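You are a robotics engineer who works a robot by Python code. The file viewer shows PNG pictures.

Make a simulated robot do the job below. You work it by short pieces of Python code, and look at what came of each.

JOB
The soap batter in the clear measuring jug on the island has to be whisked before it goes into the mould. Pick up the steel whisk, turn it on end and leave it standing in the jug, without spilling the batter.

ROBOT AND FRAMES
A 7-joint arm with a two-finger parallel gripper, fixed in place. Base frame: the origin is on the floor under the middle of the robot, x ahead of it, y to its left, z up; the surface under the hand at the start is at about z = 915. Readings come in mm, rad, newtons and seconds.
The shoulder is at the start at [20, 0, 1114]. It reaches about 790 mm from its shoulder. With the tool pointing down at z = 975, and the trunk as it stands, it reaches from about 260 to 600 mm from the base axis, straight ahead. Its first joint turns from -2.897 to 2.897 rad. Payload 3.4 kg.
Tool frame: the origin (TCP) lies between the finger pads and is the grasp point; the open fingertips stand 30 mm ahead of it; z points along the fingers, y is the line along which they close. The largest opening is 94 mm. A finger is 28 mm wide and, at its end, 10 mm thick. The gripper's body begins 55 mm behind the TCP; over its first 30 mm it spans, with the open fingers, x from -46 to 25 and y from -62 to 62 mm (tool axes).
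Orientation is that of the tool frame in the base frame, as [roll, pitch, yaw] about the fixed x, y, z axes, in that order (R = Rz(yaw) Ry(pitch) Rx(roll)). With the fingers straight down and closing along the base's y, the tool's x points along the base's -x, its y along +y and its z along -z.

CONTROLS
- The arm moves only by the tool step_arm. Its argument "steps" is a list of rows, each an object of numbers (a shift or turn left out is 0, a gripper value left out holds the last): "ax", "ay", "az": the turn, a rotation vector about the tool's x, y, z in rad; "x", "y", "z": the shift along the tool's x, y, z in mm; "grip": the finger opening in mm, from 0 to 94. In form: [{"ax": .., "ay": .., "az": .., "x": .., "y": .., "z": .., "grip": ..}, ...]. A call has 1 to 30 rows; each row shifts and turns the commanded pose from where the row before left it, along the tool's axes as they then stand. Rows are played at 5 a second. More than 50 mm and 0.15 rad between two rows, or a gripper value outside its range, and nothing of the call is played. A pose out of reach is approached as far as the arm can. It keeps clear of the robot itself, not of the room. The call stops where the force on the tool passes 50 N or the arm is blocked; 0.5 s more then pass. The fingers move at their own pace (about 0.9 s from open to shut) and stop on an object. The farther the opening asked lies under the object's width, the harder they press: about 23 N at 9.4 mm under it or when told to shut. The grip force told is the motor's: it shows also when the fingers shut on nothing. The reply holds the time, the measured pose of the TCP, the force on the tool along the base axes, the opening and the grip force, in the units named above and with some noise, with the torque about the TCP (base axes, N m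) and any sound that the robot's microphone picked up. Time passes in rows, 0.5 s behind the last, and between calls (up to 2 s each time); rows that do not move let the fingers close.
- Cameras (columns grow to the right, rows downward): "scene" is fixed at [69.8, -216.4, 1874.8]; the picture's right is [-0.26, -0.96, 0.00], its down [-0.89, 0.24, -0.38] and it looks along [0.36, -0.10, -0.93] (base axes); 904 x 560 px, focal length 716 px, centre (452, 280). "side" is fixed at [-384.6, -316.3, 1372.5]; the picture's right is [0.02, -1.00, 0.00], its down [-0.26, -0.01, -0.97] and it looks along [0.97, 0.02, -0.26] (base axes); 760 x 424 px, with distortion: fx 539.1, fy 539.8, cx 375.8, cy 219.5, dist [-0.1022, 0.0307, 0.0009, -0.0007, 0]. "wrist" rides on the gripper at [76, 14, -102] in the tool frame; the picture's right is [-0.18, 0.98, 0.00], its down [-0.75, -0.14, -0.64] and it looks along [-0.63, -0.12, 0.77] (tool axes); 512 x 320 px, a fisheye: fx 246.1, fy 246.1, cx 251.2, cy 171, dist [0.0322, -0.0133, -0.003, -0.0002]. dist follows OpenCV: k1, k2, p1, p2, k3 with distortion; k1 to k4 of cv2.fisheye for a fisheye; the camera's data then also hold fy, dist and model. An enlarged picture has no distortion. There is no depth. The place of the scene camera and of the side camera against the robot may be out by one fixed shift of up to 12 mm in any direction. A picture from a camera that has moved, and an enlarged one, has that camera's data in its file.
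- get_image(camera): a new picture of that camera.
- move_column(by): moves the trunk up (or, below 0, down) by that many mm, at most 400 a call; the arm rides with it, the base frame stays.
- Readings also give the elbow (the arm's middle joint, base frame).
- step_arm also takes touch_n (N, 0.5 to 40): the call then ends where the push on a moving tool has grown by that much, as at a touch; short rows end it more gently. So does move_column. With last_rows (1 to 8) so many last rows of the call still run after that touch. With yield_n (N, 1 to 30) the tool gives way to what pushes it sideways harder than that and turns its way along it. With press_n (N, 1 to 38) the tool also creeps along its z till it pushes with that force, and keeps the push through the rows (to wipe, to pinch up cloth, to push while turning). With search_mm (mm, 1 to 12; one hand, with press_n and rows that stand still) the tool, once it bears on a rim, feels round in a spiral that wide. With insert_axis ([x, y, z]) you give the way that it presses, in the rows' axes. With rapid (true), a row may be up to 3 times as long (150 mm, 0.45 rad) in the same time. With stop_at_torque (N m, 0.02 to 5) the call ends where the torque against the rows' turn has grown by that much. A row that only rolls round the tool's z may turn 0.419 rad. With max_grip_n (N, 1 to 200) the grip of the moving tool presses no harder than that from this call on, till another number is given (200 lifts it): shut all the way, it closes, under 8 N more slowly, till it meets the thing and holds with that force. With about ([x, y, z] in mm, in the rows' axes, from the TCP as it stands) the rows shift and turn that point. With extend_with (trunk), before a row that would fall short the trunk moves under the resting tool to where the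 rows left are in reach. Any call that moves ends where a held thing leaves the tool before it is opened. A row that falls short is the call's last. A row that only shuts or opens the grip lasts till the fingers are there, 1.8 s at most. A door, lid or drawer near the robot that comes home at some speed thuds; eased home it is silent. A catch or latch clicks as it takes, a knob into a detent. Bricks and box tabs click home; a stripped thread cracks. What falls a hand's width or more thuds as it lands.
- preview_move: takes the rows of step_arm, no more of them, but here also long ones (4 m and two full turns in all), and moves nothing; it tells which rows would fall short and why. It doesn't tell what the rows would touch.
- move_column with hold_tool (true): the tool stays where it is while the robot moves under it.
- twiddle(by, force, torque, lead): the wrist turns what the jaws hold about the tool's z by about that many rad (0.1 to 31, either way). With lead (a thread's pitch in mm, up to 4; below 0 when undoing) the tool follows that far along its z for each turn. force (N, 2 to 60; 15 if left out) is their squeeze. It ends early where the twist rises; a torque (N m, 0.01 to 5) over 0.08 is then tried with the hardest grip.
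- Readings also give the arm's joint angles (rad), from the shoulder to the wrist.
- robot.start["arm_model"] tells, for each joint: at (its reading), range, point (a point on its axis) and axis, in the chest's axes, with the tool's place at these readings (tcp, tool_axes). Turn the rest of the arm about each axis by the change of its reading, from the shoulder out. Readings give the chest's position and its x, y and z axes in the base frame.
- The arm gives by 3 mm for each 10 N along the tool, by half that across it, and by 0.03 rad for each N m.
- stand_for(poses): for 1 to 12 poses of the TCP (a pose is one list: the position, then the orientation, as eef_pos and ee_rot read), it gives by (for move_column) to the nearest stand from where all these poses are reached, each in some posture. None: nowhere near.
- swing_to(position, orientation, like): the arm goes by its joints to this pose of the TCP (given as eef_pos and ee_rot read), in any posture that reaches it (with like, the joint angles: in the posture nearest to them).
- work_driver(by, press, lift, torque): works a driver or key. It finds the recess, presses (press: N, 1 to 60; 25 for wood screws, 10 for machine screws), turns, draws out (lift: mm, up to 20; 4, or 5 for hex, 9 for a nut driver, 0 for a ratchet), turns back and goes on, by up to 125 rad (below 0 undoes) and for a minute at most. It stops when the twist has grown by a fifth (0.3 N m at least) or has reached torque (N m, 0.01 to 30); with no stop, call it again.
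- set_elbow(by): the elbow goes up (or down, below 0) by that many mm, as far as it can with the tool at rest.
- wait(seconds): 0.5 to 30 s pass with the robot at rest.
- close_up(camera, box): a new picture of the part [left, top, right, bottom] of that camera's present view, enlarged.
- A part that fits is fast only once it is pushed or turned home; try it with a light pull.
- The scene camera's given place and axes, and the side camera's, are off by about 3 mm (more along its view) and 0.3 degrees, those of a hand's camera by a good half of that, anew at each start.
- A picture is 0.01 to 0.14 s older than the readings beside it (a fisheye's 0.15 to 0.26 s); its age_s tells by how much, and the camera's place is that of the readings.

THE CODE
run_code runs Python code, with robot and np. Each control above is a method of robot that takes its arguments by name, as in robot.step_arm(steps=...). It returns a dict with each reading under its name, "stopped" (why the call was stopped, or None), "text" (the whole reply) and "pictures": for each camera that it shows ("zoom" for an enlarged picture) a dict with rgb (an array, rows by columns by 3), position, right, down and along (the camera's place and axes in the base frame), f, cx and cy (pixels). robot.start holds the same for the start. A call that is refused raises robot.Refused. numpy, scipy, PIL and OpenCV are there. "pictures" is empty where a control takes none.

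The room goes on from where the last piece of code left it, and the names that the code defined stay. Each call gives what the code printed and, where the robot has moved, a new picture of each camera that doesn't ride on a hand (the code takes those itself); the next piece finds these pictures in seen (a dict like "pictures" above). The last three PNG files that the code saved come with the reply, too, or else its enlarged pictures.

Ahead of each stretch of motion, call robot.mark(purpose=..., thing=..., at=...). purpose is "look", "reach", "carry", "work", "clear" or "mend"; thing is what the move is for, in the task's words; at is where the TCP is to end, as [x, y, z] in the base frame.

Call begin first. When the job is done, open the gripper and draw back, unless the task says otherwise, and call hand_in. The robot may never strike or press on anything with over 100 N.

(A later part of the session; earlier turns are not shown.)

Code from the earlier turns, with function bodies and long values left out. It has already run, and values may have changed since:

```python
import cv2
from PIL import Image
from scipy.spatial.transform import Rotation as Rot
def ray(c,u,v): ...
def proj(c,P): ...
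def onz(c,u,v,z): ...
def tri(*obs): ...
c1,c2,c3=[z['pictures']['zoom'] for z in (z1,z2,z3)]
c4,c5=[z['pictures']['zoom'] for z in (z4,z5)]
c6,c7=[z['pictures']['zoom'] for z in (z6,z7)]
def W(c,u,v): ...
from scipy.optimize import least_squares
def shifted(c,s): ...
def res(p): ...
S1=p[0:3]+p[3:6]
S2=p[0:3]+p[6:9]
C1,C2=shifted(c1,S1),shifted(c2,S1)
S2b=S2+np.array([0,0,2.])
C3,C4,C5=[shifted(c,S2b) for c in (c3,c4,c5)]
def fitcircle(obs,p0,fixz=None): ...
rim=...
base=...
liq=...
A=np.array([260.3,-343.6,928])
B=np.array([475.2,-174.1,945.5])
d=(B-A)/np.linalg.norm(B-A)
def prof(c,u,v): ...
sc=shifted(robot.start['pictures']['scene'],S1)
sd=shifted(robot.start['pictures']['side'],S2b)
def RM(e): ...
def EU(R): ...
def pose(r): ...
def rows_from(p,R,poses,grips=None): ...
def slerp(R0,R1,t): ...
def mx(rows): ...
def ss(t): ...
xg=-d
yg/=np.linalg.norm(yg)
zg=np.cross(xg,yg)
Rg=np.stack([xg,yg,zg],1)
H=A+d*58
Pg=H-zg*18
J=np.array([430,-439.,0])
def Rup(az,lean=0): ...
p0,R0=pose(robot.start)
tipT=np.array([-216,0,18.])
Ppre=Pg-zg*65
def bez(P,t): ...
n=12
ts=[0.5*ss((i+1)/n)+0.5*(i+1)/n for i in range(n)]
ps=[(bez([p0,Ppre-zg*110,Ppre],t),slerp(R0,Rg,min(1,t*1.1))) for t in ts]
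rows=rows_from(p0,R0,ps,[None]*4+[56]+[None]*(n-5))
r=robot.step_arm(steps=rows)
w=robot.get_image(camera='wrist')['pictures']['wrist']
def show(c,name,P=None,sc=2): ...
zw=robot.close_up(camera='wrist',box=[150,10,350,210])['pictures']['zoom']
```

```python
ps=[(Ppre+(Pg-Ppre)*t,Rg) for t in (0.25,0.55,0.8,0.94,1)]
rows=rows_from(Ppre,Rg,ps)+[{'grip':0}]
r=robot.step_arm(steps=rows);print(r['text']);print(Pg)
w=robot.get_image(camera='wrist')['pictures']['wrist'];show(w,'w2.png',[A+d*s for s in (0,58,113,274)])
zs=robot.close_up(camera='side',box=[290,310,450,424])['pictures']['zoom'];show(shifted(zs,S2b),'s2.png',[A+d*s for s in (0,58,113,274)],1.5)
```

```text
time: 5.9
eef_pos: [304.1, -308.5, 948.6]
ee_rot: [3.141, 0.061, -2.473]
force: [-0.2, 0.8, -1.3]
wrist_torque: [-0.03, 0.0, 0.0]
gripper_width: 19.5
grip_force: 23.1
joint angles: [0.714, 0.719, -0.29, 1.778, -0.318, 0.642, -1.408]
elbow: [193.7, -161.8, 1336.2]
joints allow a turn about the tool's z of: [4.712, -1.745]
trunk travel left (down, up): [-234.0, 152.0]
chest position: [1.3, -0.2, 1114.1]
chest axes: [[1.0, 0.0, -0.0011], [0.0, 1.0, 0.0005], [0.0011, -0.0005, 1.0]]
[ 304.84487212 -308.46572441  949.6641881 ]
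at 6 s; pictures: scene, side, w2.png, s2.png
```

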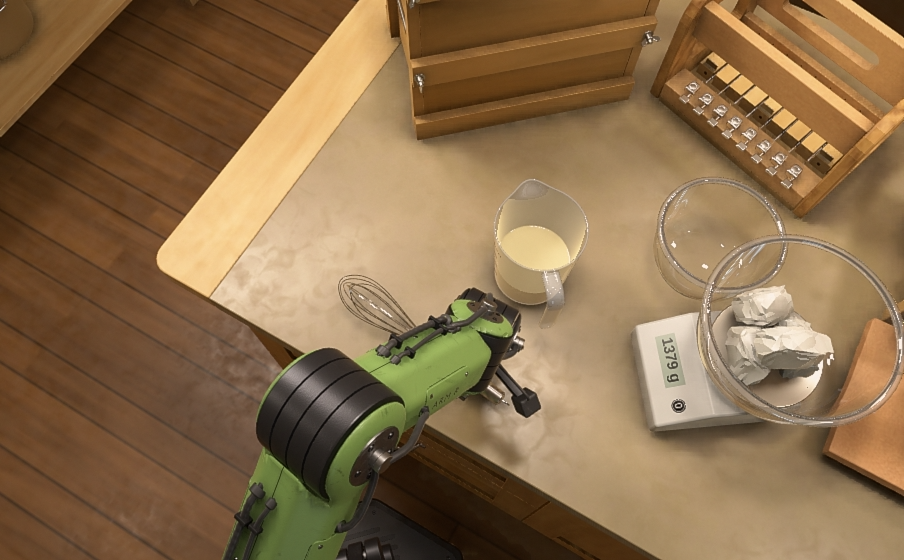

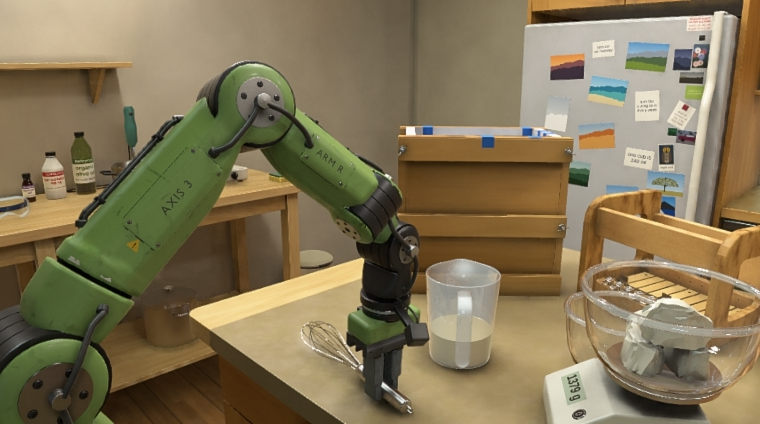

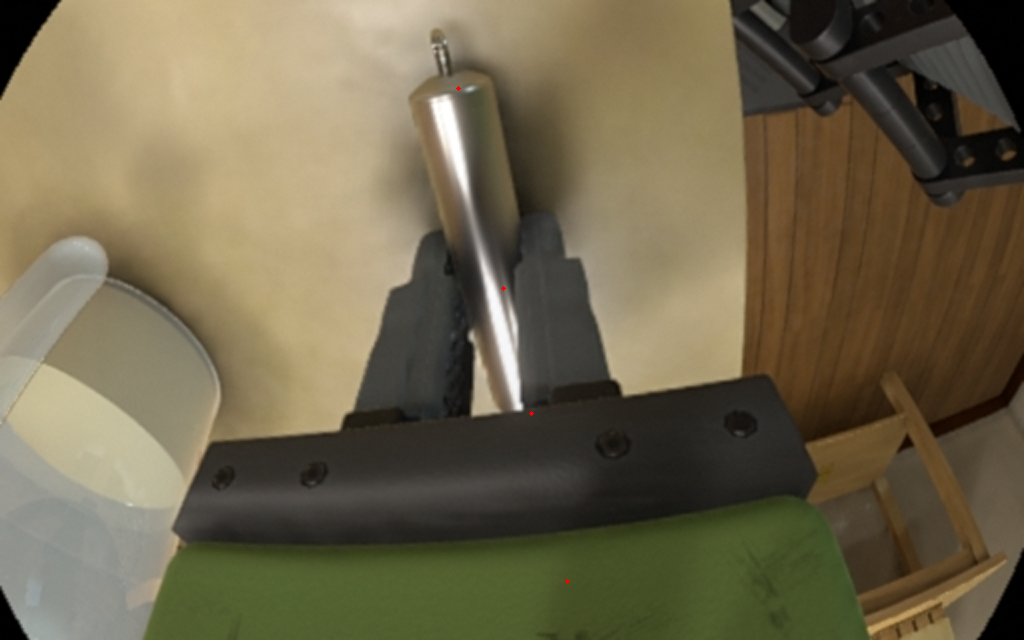

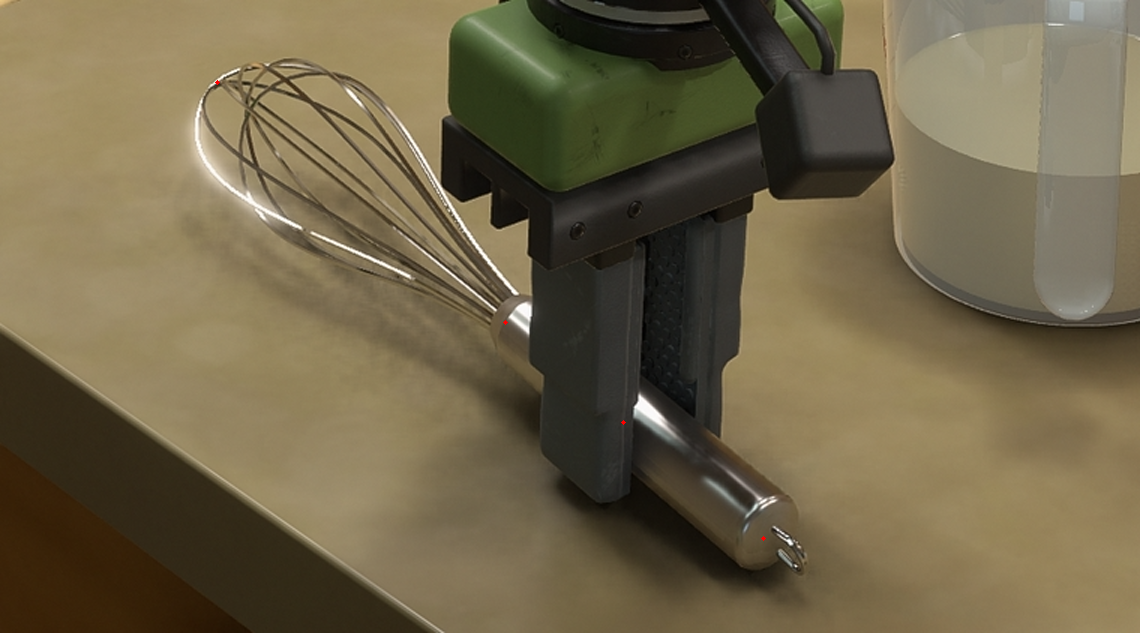

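```python
az=np.radians(-68);Ru=Rup(az);hdir=Ru[:,2]
tipT=np.array([-216.5,0,17.])
P1=J+[0,0,1100]-Ru@tipT
n=22
ts=[0.5*ss((i+1)/n)+0.5*(i+1)/n for i in range(n)]
def fr(t):
    u=np.clip((t-0.07)/0.93,0,1);return 0.75*u+0.25*ss(u)
ps=[(bez([Pg,Pg+[0,0,170],np.array([350,-350,1310.]),P1],t),slerp(Rg,Ru,fr(t))) for t in ts]
rows=rows_from(Pg,Rg,ps);print(mx(rows))
for q,Q in ps:
    cl=[];tz=[]
    for s,rad in ((28,29),(50,29),(75,24),(100,16),(130,9),(170,11),(216,11),(280,11)):
        c=q+Q@(tipT+[s,0,0]);dr=max(0,np.hypot(*(c-J)[:2])-60);dz=max(0,c[2]-1062)
        cl.append(np.hypot(dr,dz)-rad);tz.append(c[2]-rad-915)
    print(q.round(),(q+Q@tipT).round(),round(min(cl)),round(min(tz)))
print(robot.preview_move(steps=rows)['text'])
```

```text
([np.float64(13.2), np.float64(16.1), np.float64(18.8), np.float64(21.2), np.float64(23.2), np.float64(24.8), np.float64(26.0), np.float64(26.8), np.float64(27.0), np.float64(26.8), np.float64(26.1), np.float64(25.0), np.float64(23.6), np.float64(21.9), np.float64(20.1), np.float64(18.2), np.float64(16.3), np.float64(14.5), np.float64(12.8), np.float64(11.2), np.float64(9.6), np.float64(8.0)], [np.float64(0.0), np.float64(0.0), np.float64(0.039), np.float64(0.071), np.float64(0.084), np.float64(0.096), np.float64(0.108), np.float64(0.118), np.float64(0.126), np.float64(0.132), np.float64(0.135), np.float64(0.136), np.float64(0.134), np.float64(0.13), np.float64(0.123), np.float64(0.114), np.float64(0.104), np.float64(0.092), np.float64(0.08), np.float64(0.067), np.float64(0.054), np.float64(0.042)])
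[ 305. -309.  963.] [ 475. -174.  960.] 110 12
[ 305. -309.  979.] [ 476. -174.  976.] 109 29
[ 306. -310.  998.] [ 474. -172.  989.] 108 43
[ 307. -311. 1019.] [ 470. -168.  999.] 106 55
[ 309. -312. 1042.] [ 465. -165. 1009.] 102 67
[ 312. -315. 1067.] [ 460. -164. 1018.] 98 78
[ 315. -318. 1092.] [ 454. -165. 1026.] 94 89
[ 319. -322. 1118.] [ 447. -168. 1034.] 94 99
[ 324. -327. 1144.] [ 440. -175. 1040.] 100 108
[ 330. -332. 1170.] [ 433. -187. 1046.] 105 116
[ 337. -338. 1194.] [ 426. -202. 1051.] 109 124
[ 344. -345. 1217.] [ 420. -221. 1057.] 100 132
[ 352. -353. 1238.] [ 415. -243. 1062.] 88 140
[ 360. -361. 1257.] [ 412. -267. 1068.] 73 147
[ 369. -370. 1273.] [ 410. -293. 1074.] 56 155
[ 378. -378. 1286.] [ 410. -319. 1080.] 39 161
[ 387. -387. 1296.] [ 412. -344. 1085.] 29 168
[ 396. -395. 1304.] [ 414. -368. 1090.] 27 173
[ 404. -404. 1310.] [ 418. -390. 1094.] 30 177
[ 411. -411. 1314.] [ 422. -410. 1097.] 34 181
[ 418. -418. 1316.] [ 426. -426. 1099.] 36 183
[ 424. -423. 1316.] [ 430. -439. 1100.] 37 184
every row is in reach
at 6 s; pictures: scene, side
```

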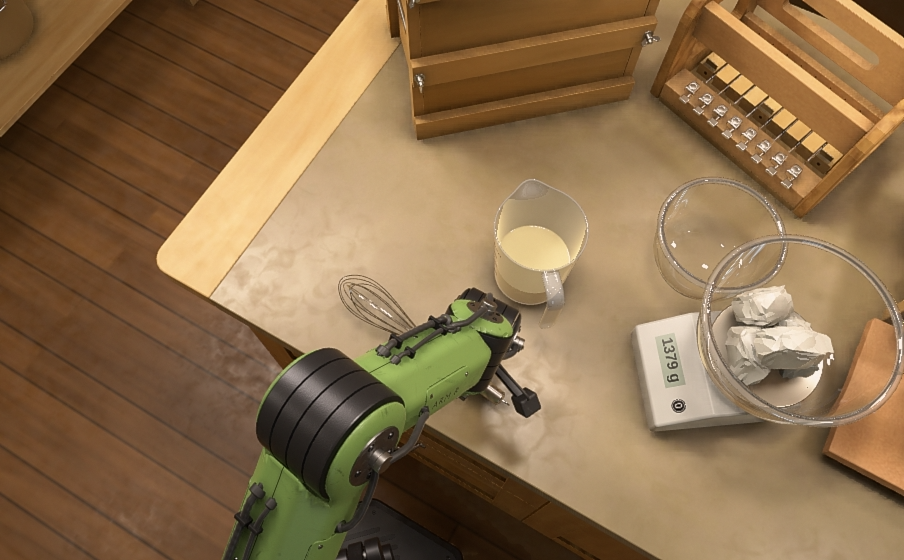

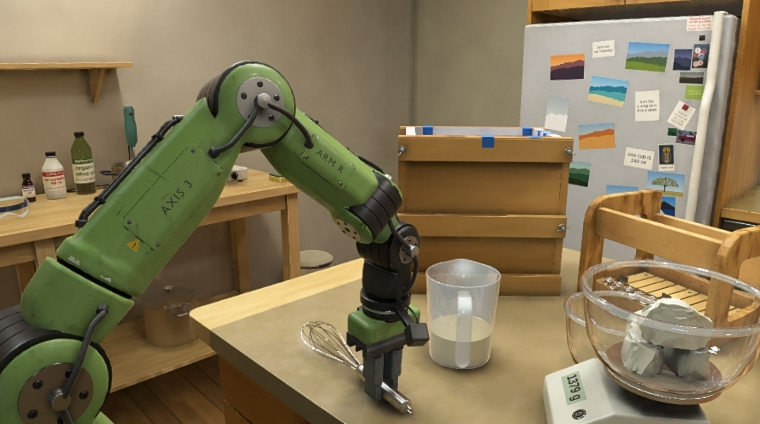

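```python
lean=np.radians(17);Rl=Rup(az,lean)
balT=tipT+[30,0,0]
Pend=J+hdir*12+[0,0,919+30]-Rl@balT
robot.mark(purpose='carry',thing='steel whisk',at=[float(v) for v in Pend])
r=robot.step_arm(steps=rows);print(r['text']);print(P1)
p,R=pose(r);print(R.round(3),Ru.round(3))
M=[p+R@(tipT+[s,0,0]) for s in (0,30,161,274)]+[J+[0,0,1061]]
zs=shifted(robot.close_up(camera='side',box=[360,80,560,380])['pictures']['zoom'],S2b);show(zs,'s3.png',M,2)
zc=shifted(robot.close_up(camera='scene',box=[480,50,720,320])['pictures']['zoom'],S1);show(zc,'c3.png',M,1.5)
w=robot.get_image(camera='wrist')['pictures']['wrist'];show(w,'w3.png',M)
```

```text
time: 10.7
eef_pos: [422.1, -423.5, 1314.9]
ee_rot: [-1.166, -1.567, 3.12]
force: [-0.2, -0.6, -0.3]
wrist_torque: [0.0, -0.01, 0.02]
gripper_width: 19.5
grip_force: 23.0
joint angles: [0.009, 0.541, -0.826, 1.628, 0.41, -0.253, -2.606]
elbow: [206.2, -26.4, 1376.1]
joints allow a turn about the tool's z of: [5.934, -1.396]
trunk travel left (down, up): [-234.0, 152.0]
chest position: [1.9, 0.1, 1113.8]
chest axes: [[1.0, 0.0, -0.0017], [0.0, 1.0, 0.0002], [0.0017, -0.0002, 1.0]]
[ 423.63168791 -423.23787447 1316.5       ]
[[-0.004 -0.927  0.374]
 [ 0.    -0.374 -0.927]
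 [ 1.    -0.003  0.001]] [[ 0.    -0.927  0.375]
 [ 0.    -0.375 -0.927]
 [ 1.     0.     0.   ]]
at 11 s; pictures: scene, side, s3.png, c3.png, w3.png
```

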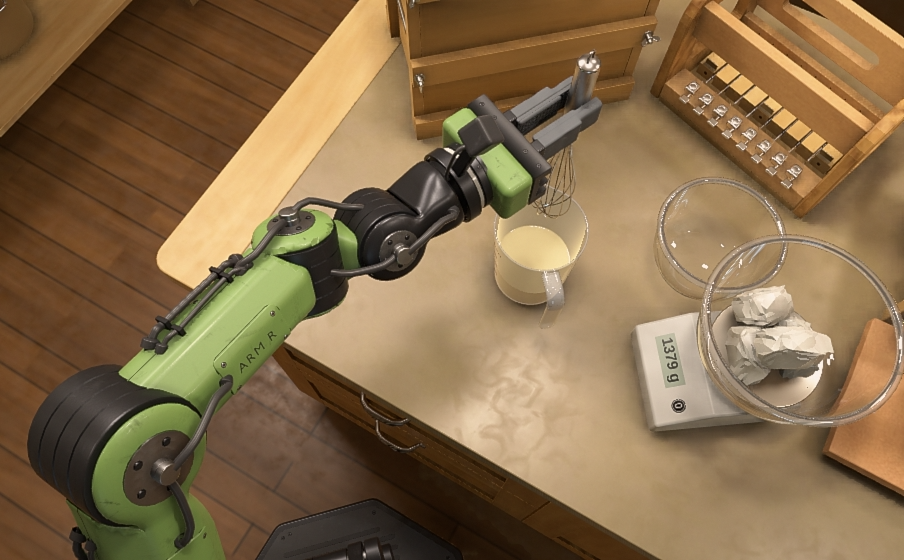

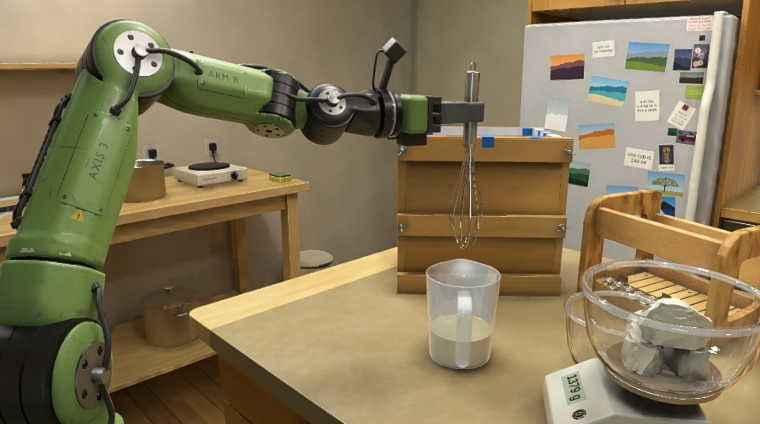

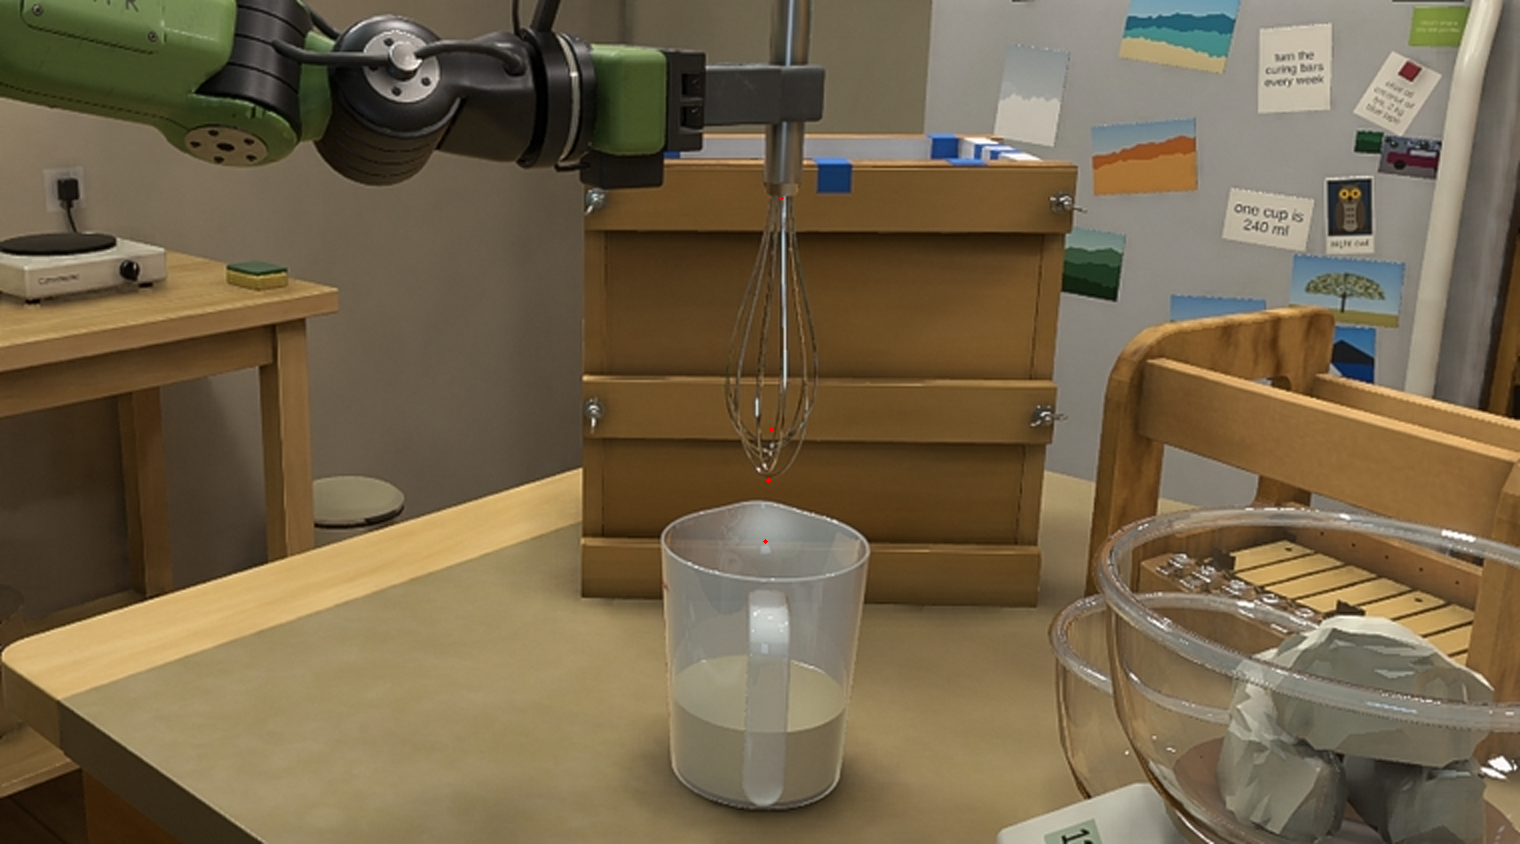

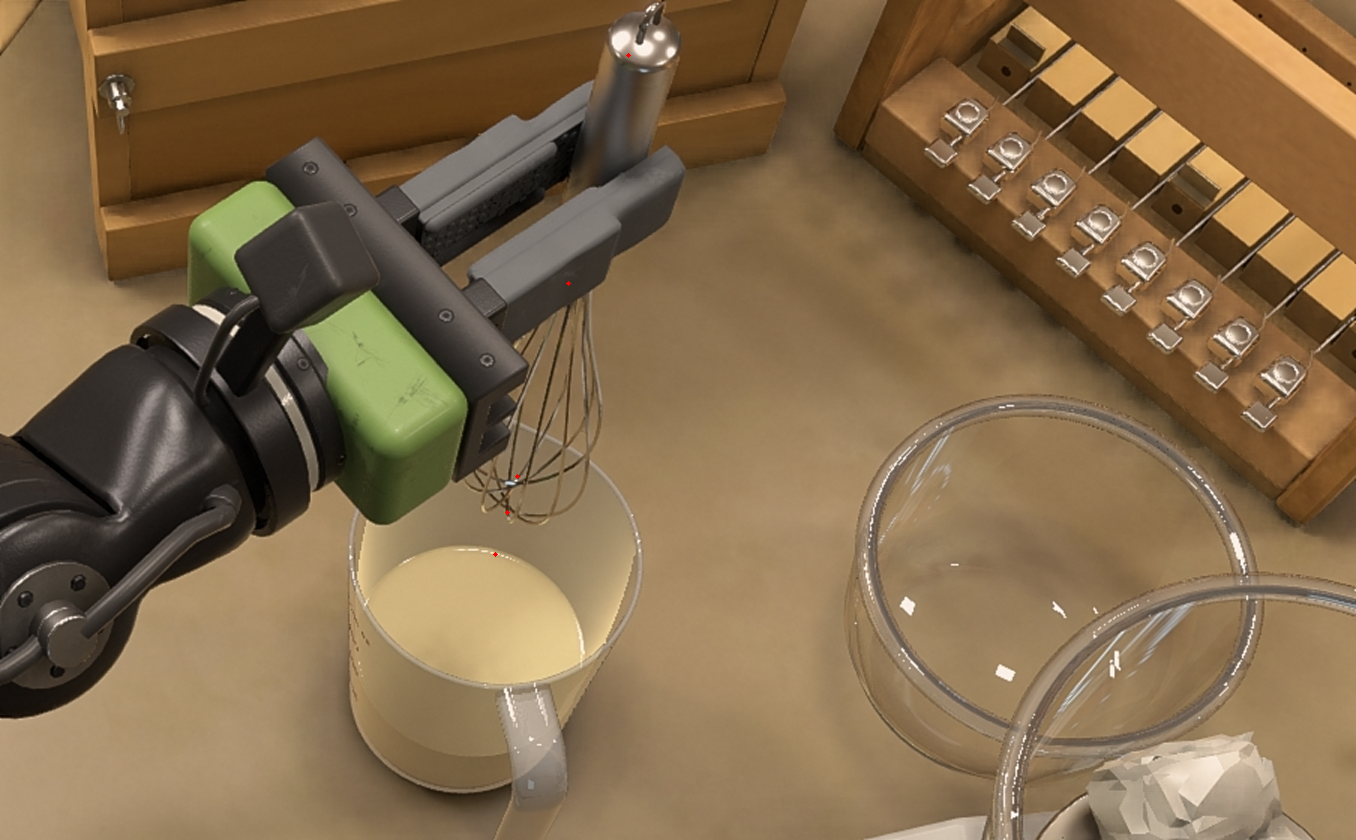

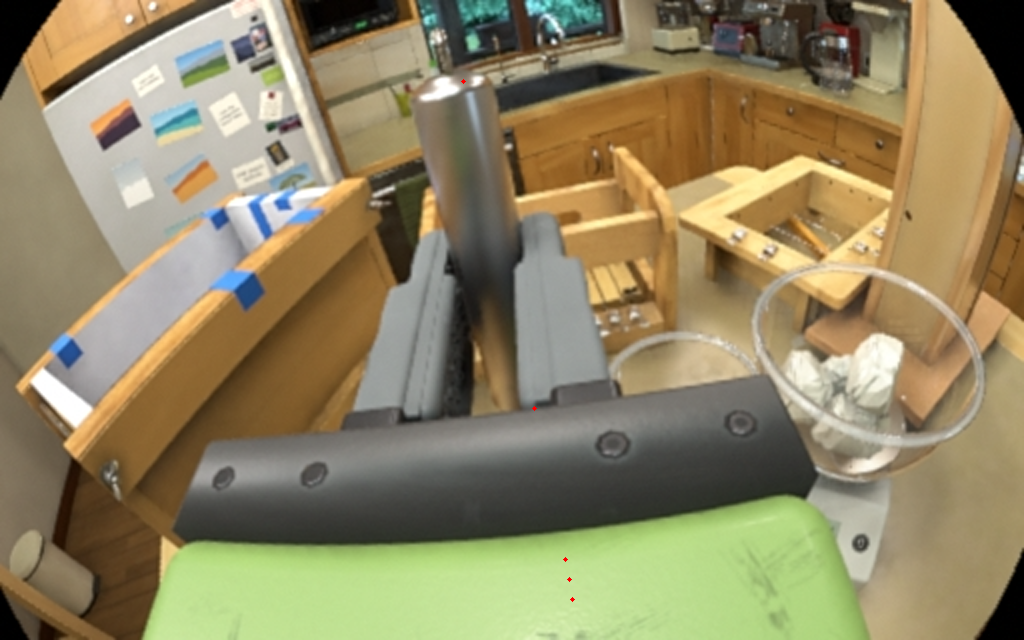

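```python
tipT=np.array([-214,0,17.])
lean=np.radians(18.5);Rl=Rup(az,lean)
T0=P1+Ru@tipT;T1=J-hdir*2+[1,0,932]
n=14
ts=[0.06,0.16,0.28,0.40,0.51,0.61,0.69,0.76,0.815,0.865,0.91,0.945,0.975,1]
ps=[]
for t in ts:
    Q=Rup(az,lean*ss((t-0.25)/0.75));T=T0+(T1-T0)*t;ps.append((T-Q@tipT,Q))
    cl=[]
    for s,rad in ((15,19),(30,26),(52,29),(75,24),(100,16),(130,9),(150,7)):
        c=T+Q[:,0]*s
        if c[2]<1066: cl.append(np.interp(c[2],[919,1061],[48,56.5])-np.hypot(*(c-J)[:2])-rad)
    print(T.round(),round(min(cl),1) if cl else None)
rows=rows_from(P1,Ru,ps);print(mx(rows))
Pa=ps[-1][0]
ps2=[(Pa-[0,0,2.5*(i+1)],Rl) for i in range(8)]
rows2=rows_from(Pa,Rl,ps2)
pv=robot.preview_move(steps=rows+rows2)['text'];print(pv)
if 'every row' in pv:
    r=robot.step_arm(steps=rows);print(r['text']);print(Pa)
    if r['stopped'] is None and np.linalg.norm(r['force'])<3:
        r=robot.step_arm(steps=rows2,touch_n=2.0);print(r['text'])
    p,R=pose(r);print('tip',p+R@tipT)
    M=[p+R@(tipT+[s,0,0]) for s in (0,52,161,272)]
    zs=shifted(robot.close_up(camera='side',box=[390,170,560,380])['pictures']['zoom'],S2b);show(zs,'s4.png',M,2)
    zc=shifted(robot.close_up(camera='scene',box=[480,150,680,320])['pictures']['zoom'],S1);show(zc,'c4b.png',M,1.5)
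```

```text
[ 430. -439. 1092.] None
[ 430. -439. 1075.] None
[ 430. -438. 1055.] None
[ 430. -438. 1034.] 30.0
[ 430. -438. 1016.] 27.7
[ 430. -438.  998.] 19.9
[ 430. -438.  985.] 16.6
[ 430. -438.  973.] 13.9
[ 430. -437.  964.] 11.9
[ 430. -437.  955.] 10.0
[ 430. -437.  947.] 8.6
[ 430. -437.  941.] 7.7
[ 430. -437.  936.] 7.1
[ 430. -437.  932.] 6.8
([np.float64(10.2), np.float64(17.1), np.float64(20.4), np.float64(21.1), np.float64(22.0), np.float64(22.0), np.float64(18.3), np.float64(15.9), np.float64(12.1), np.float64(10.5), np.float64(8.9), np.float64(6.6), np.float64(5.4), np.float64(4.3)], [np.float64(0.0), np.float64(0.0), np.float64(0.002), np.float64(0.032), np.float64(0.056), np.float64(0.062), np.float64(0.051), np.float64(0.042), np.float64(0.029), np.float64(0.022), np.float64(0.015), np.float64(0.008), np.float64(0.004), np.float64(0.001)])
every row is in reach
time: 13.8
eef_pos: [447.0, -485.6, 1140.5]
ee_rot: [-3.133, -1.248, -1.191]
force: [-0.2, -0.9, -1.2]
wrist_torque: [-0.01, -0.01, 0.02]
gripper_width: 19.8
grip_force: 23.1
joint angles: [0.281, 0.848, -0.709, 1.485, 0.161, -0.15, -2.503]
elbow: [260.5, -93.4, 1305.2]
joints allow a turn about the tool's z of: [6.283, -1.571]
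trunk travel left (down, up): [-234.0, 152.0]
chest position: [1.9, -0.1, 1113.8]
chest axes: [[1.0, 0.0, -0.0018], [0.0, 1.0, 0.0004], [0.0018, -0.0004, 1.0]]
[ 449.64855093 -485.15678324 1140.33544137]
time: 15.6
eef_pos: [446.9, -483.8, 1132.0]
ee_rot: [-3.131, -1.248, -1.191]
force: [-0.8, 0.5, 0.4]
wrist_torque: [0.0, -0.01, 0.0]
gripper_width: 0.2
grip_force: 16.6
joint angles: [0.281, 0.862, -0.705, 1.499, 0.166, -0.173, -2.491]
elbow: [265.3, -94.6, 1306.7]
joints allow a turn about the tool's z of: [6.283, -1.571]
trunk travel left (down, up): [-234.0, 152.0]
chest position: [1.7, 0.2, 1113.9]
chest axes: [[1.0, 0.0, -0.0016], [0.0, 1.0, 0.0001], [0.0016, -0.0001, 1.0]]
stopped in row 5: the held thing left the tool; the commanded pose is now the measured one
tip [ 427.87672807 -435.65799643  923.66022315]
at 17 s; pictures: scene, side, s4.png, c4b.png
```

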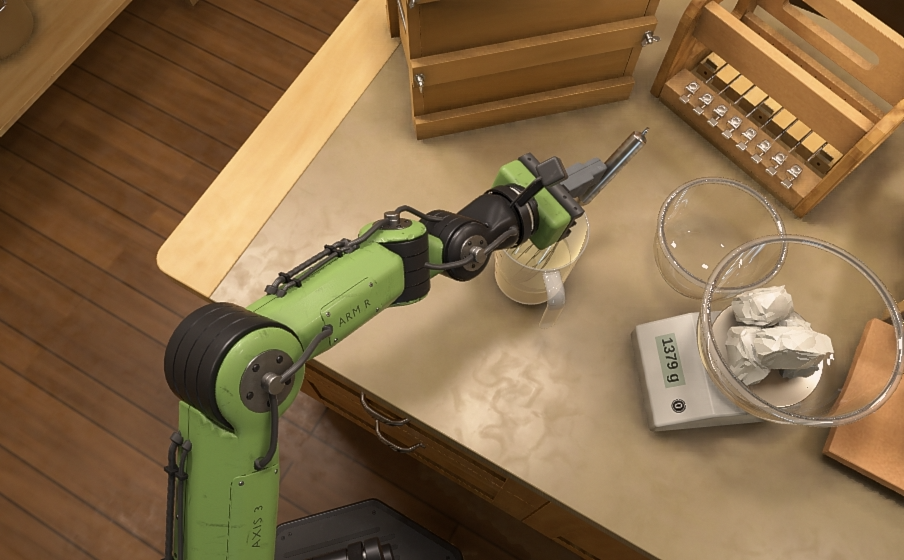

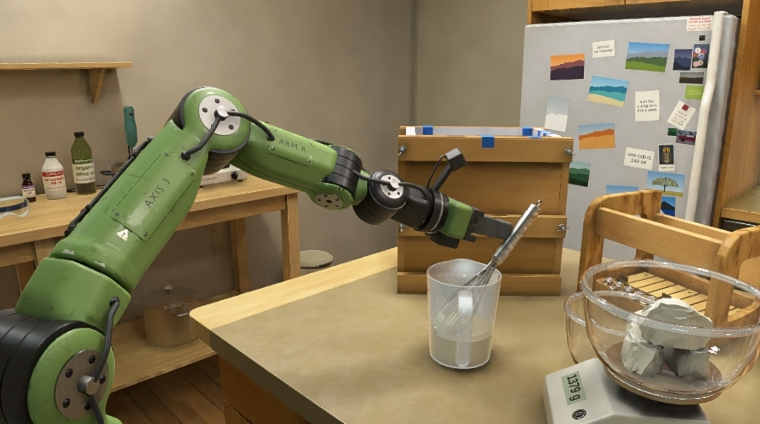

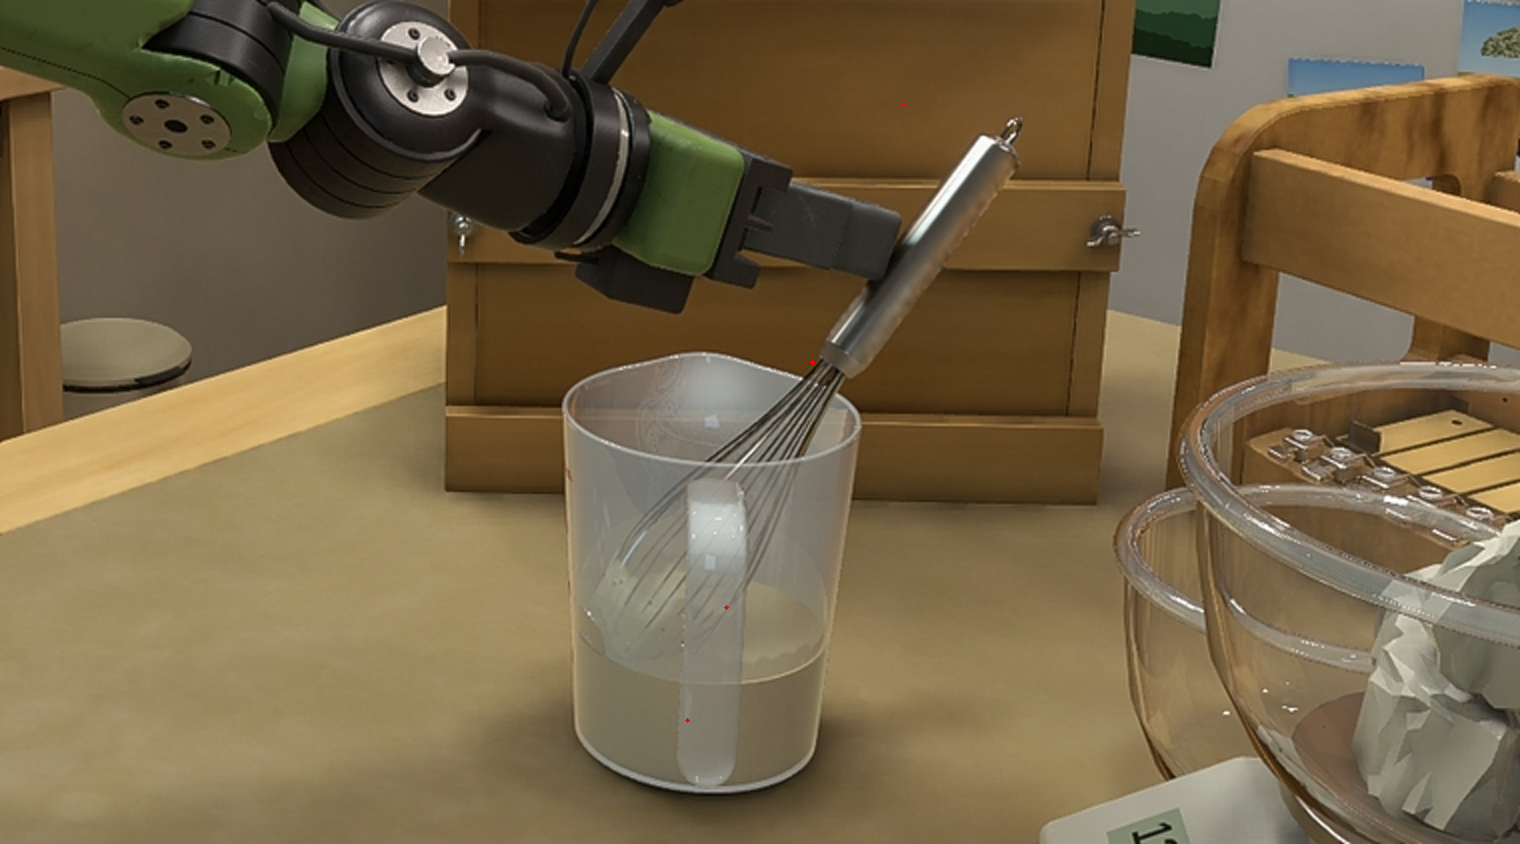

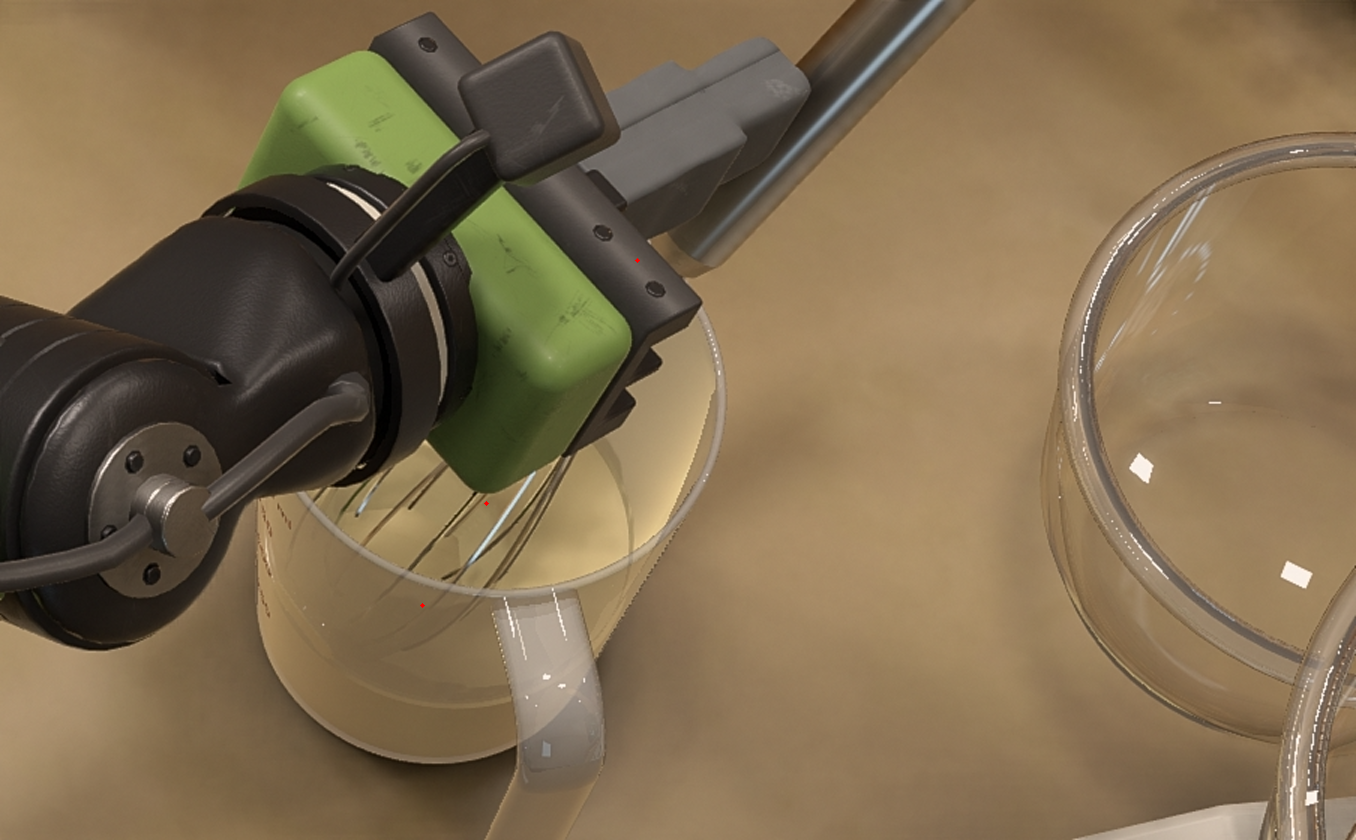

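```python
zs=shifted(robot.close_up(camera='side',box=[400,190,560,380])['pictures']['zoom'],S2b);show(zs,'s5.png',None,2)
zc=shifted(robot.close_up(camera='scene',box=[480,115,680,320])['pictures']['zoom'],S1);show(zc,'c5b.png',None,1.5)
g=robot.get_image(camera='wrist');w=g['pictures']['wrist'];show(w,'w5.png');print(g['text'])
```

```text
taken
at 17 s; pictures: s5.png, c5b.png, w5.png
```

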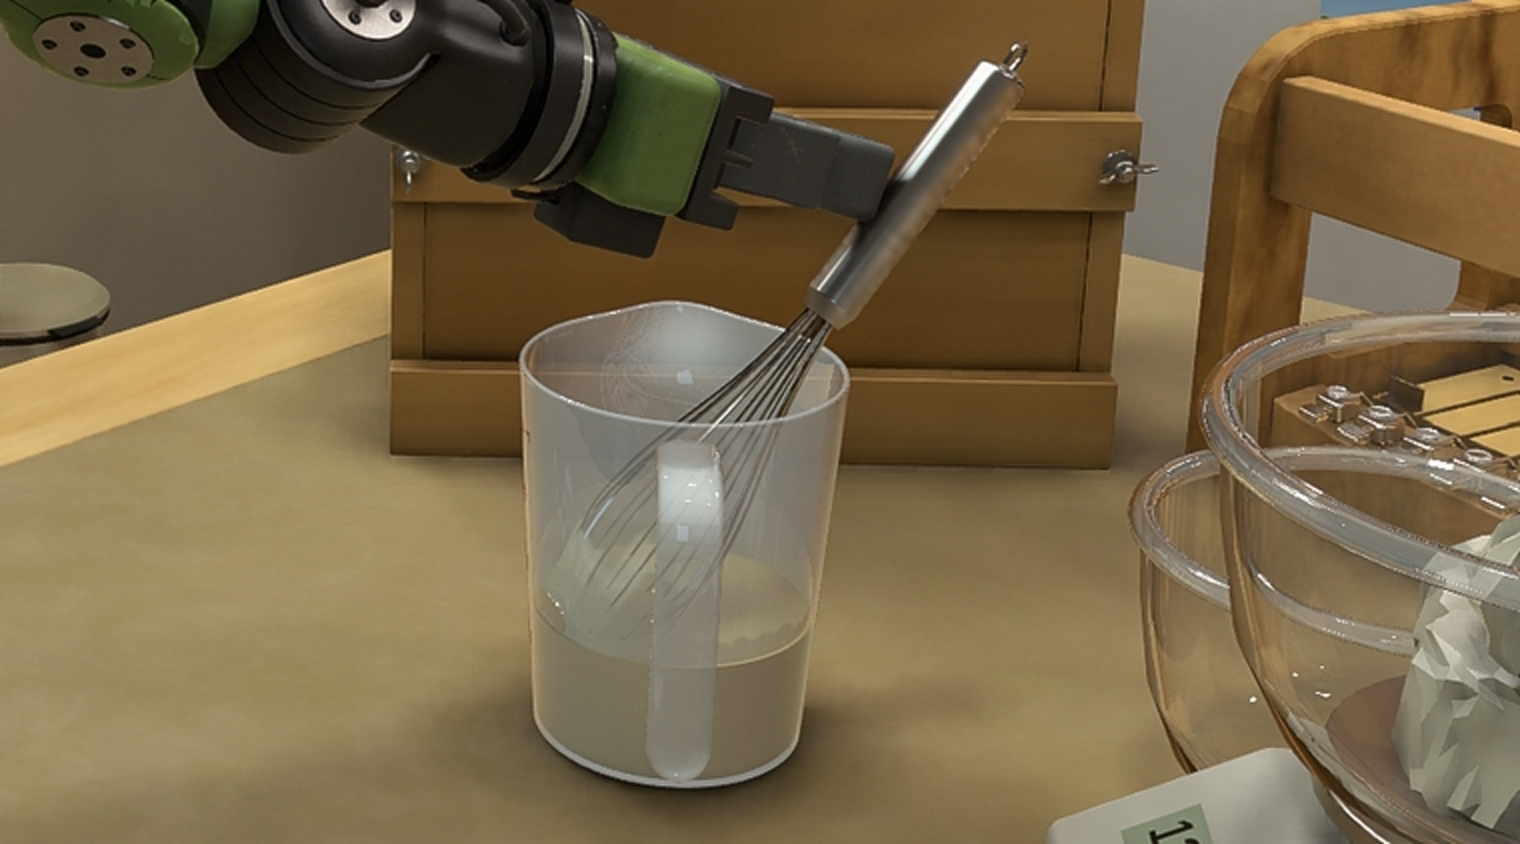

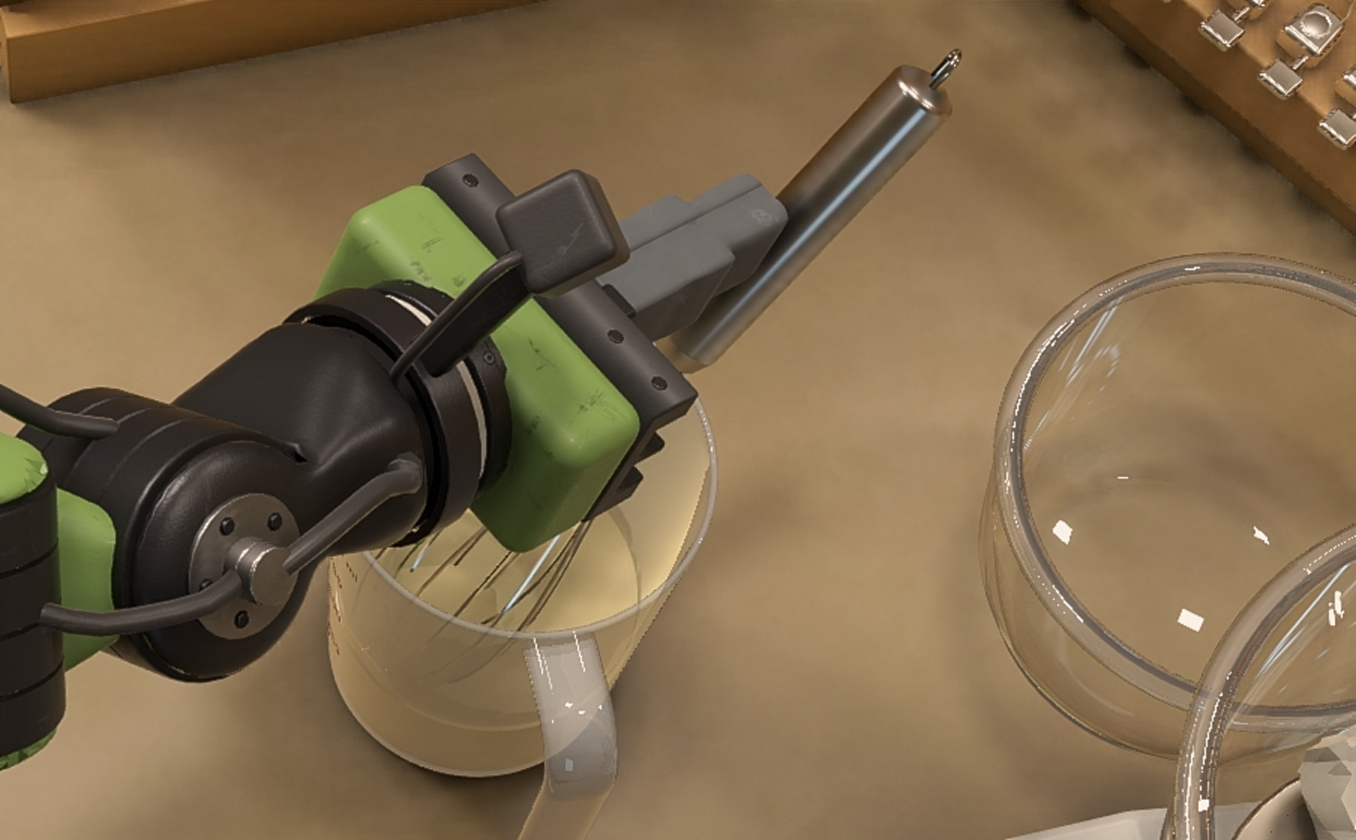

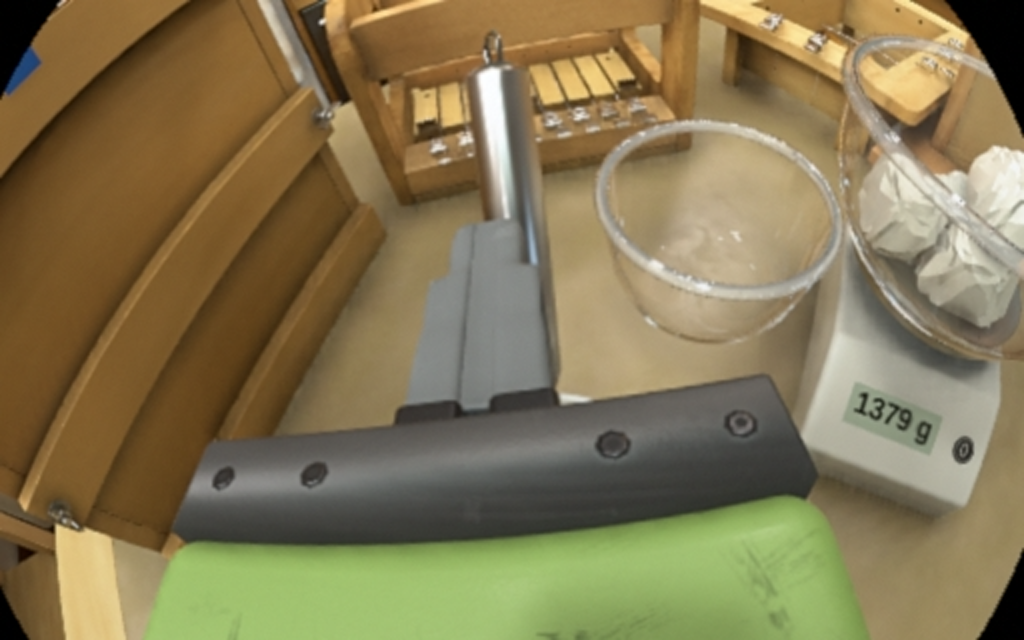

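```python
e,_e=tri((zs,1005/2,77/2),(zc,927/1.5,88/1.5),(w,497/2,72/2));print(e,_e)
rg,_=tri((zs,1022/2,45/2),(zc,957/1.5,51/1.5),(w,492/2,33/2));print(rg,_)
f,_f=tri((zs,822/2,316/2),(zc,678/1.5,358/1.5));print(f,_f)
print(tri((zs,1005/2,77/2),(zc,927/1.5,88/1.5)))
# axis from planes
def plane(c,a,b):
    o,d1=ray(c,*a);_,d2=ray(c,*b);n=np.cross(d1,d2);return o,n/np.linalg.norm(n)
o1,n1=plane(zs,(1005/2,77/2),(822/2,316/2));o2,n2=plane(zc,(927/1.5,88/1.5),(678/1.5,358/1.5))
ax=np.cross(n1,n2);ax/=np.linalg.norm(ax);ax*=np.sign(ax[2]);print(ax,np.degrees(np.arccos(ax[2])),np.degrees(np.arctan2(ax[1],ax[0])))
print('tip',e-ax*272,'bal',e-ax*222)
print('in tool',R.T@(e-p),R.T@(f-p),R.T@ax)
rim2=[(zs,u/2,v/2) for u,v in [(521,365),(560,400),(620,418),(700,426),(780,419),(830,401),(848,380),(835,353),(550,333)]]+[(zc,u/1.5,v/1.5) for u,v in [(370,556),(420,603),(520,634),(620,615),(690,550),(714,470),(700,405)]]
print(fitcircle(rim2,[430,-439,1060,58]))
za=shifted(robot.close_up(camera='side',box=[420,285,505,375])['pictures']['zoom'],S2b);show(za,'s6.png',[e-ax*s for s in (200,222,250,272)],2)
zb=shifted(robot.close_up(camera='scene',box=[490,215,590,315])['pictures']['zoom'],S1);show(zb,'c6b.png',[e-ax*s for s in (200,222,250,272)],1.5)
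```

```text
[ 468.6 -560.2 1160.4] [np.float64(1.1), np.float64(1.5), np.float64(0.8)]
[ 470.8 -566.7 1172.2] [np.float64(1.6), np.float64(2.0), np.float64(1.0)]
[ 444.7 -492.9 1075.5] [np.float64(0.6), np.float64(0.6)]
(array([ 468. , -560.2, 1161.2]), [np.float64(1.2), np.float64(1.2)])
[ 0.20052778 -0.59912168  0.77513987] 39.18228462047347 -71.49445531879331
tip [ 414.05644313 -397.23890234  949.56195539] bal [ 424.08283226 -427.19498647  988.31894889]
in tool [51.99375132  8.86791593 65.8211204 ] [-51.15962602   5.68313287  25.10567001] [0.93519827 0.0396047  0.35190292]
(array([ 431.4, -440.5, 1060.5,   58.8]), array([ 0.9,  0.6,  0.2, -0.1, -0.5, -0.8, -0.3,  0.4, -1. , -0.9, -0.1,
        0.1,  0.4, -0.1,  0.4,  0.4]))
at 17 s; pictures: s6.png, c6b.png
```

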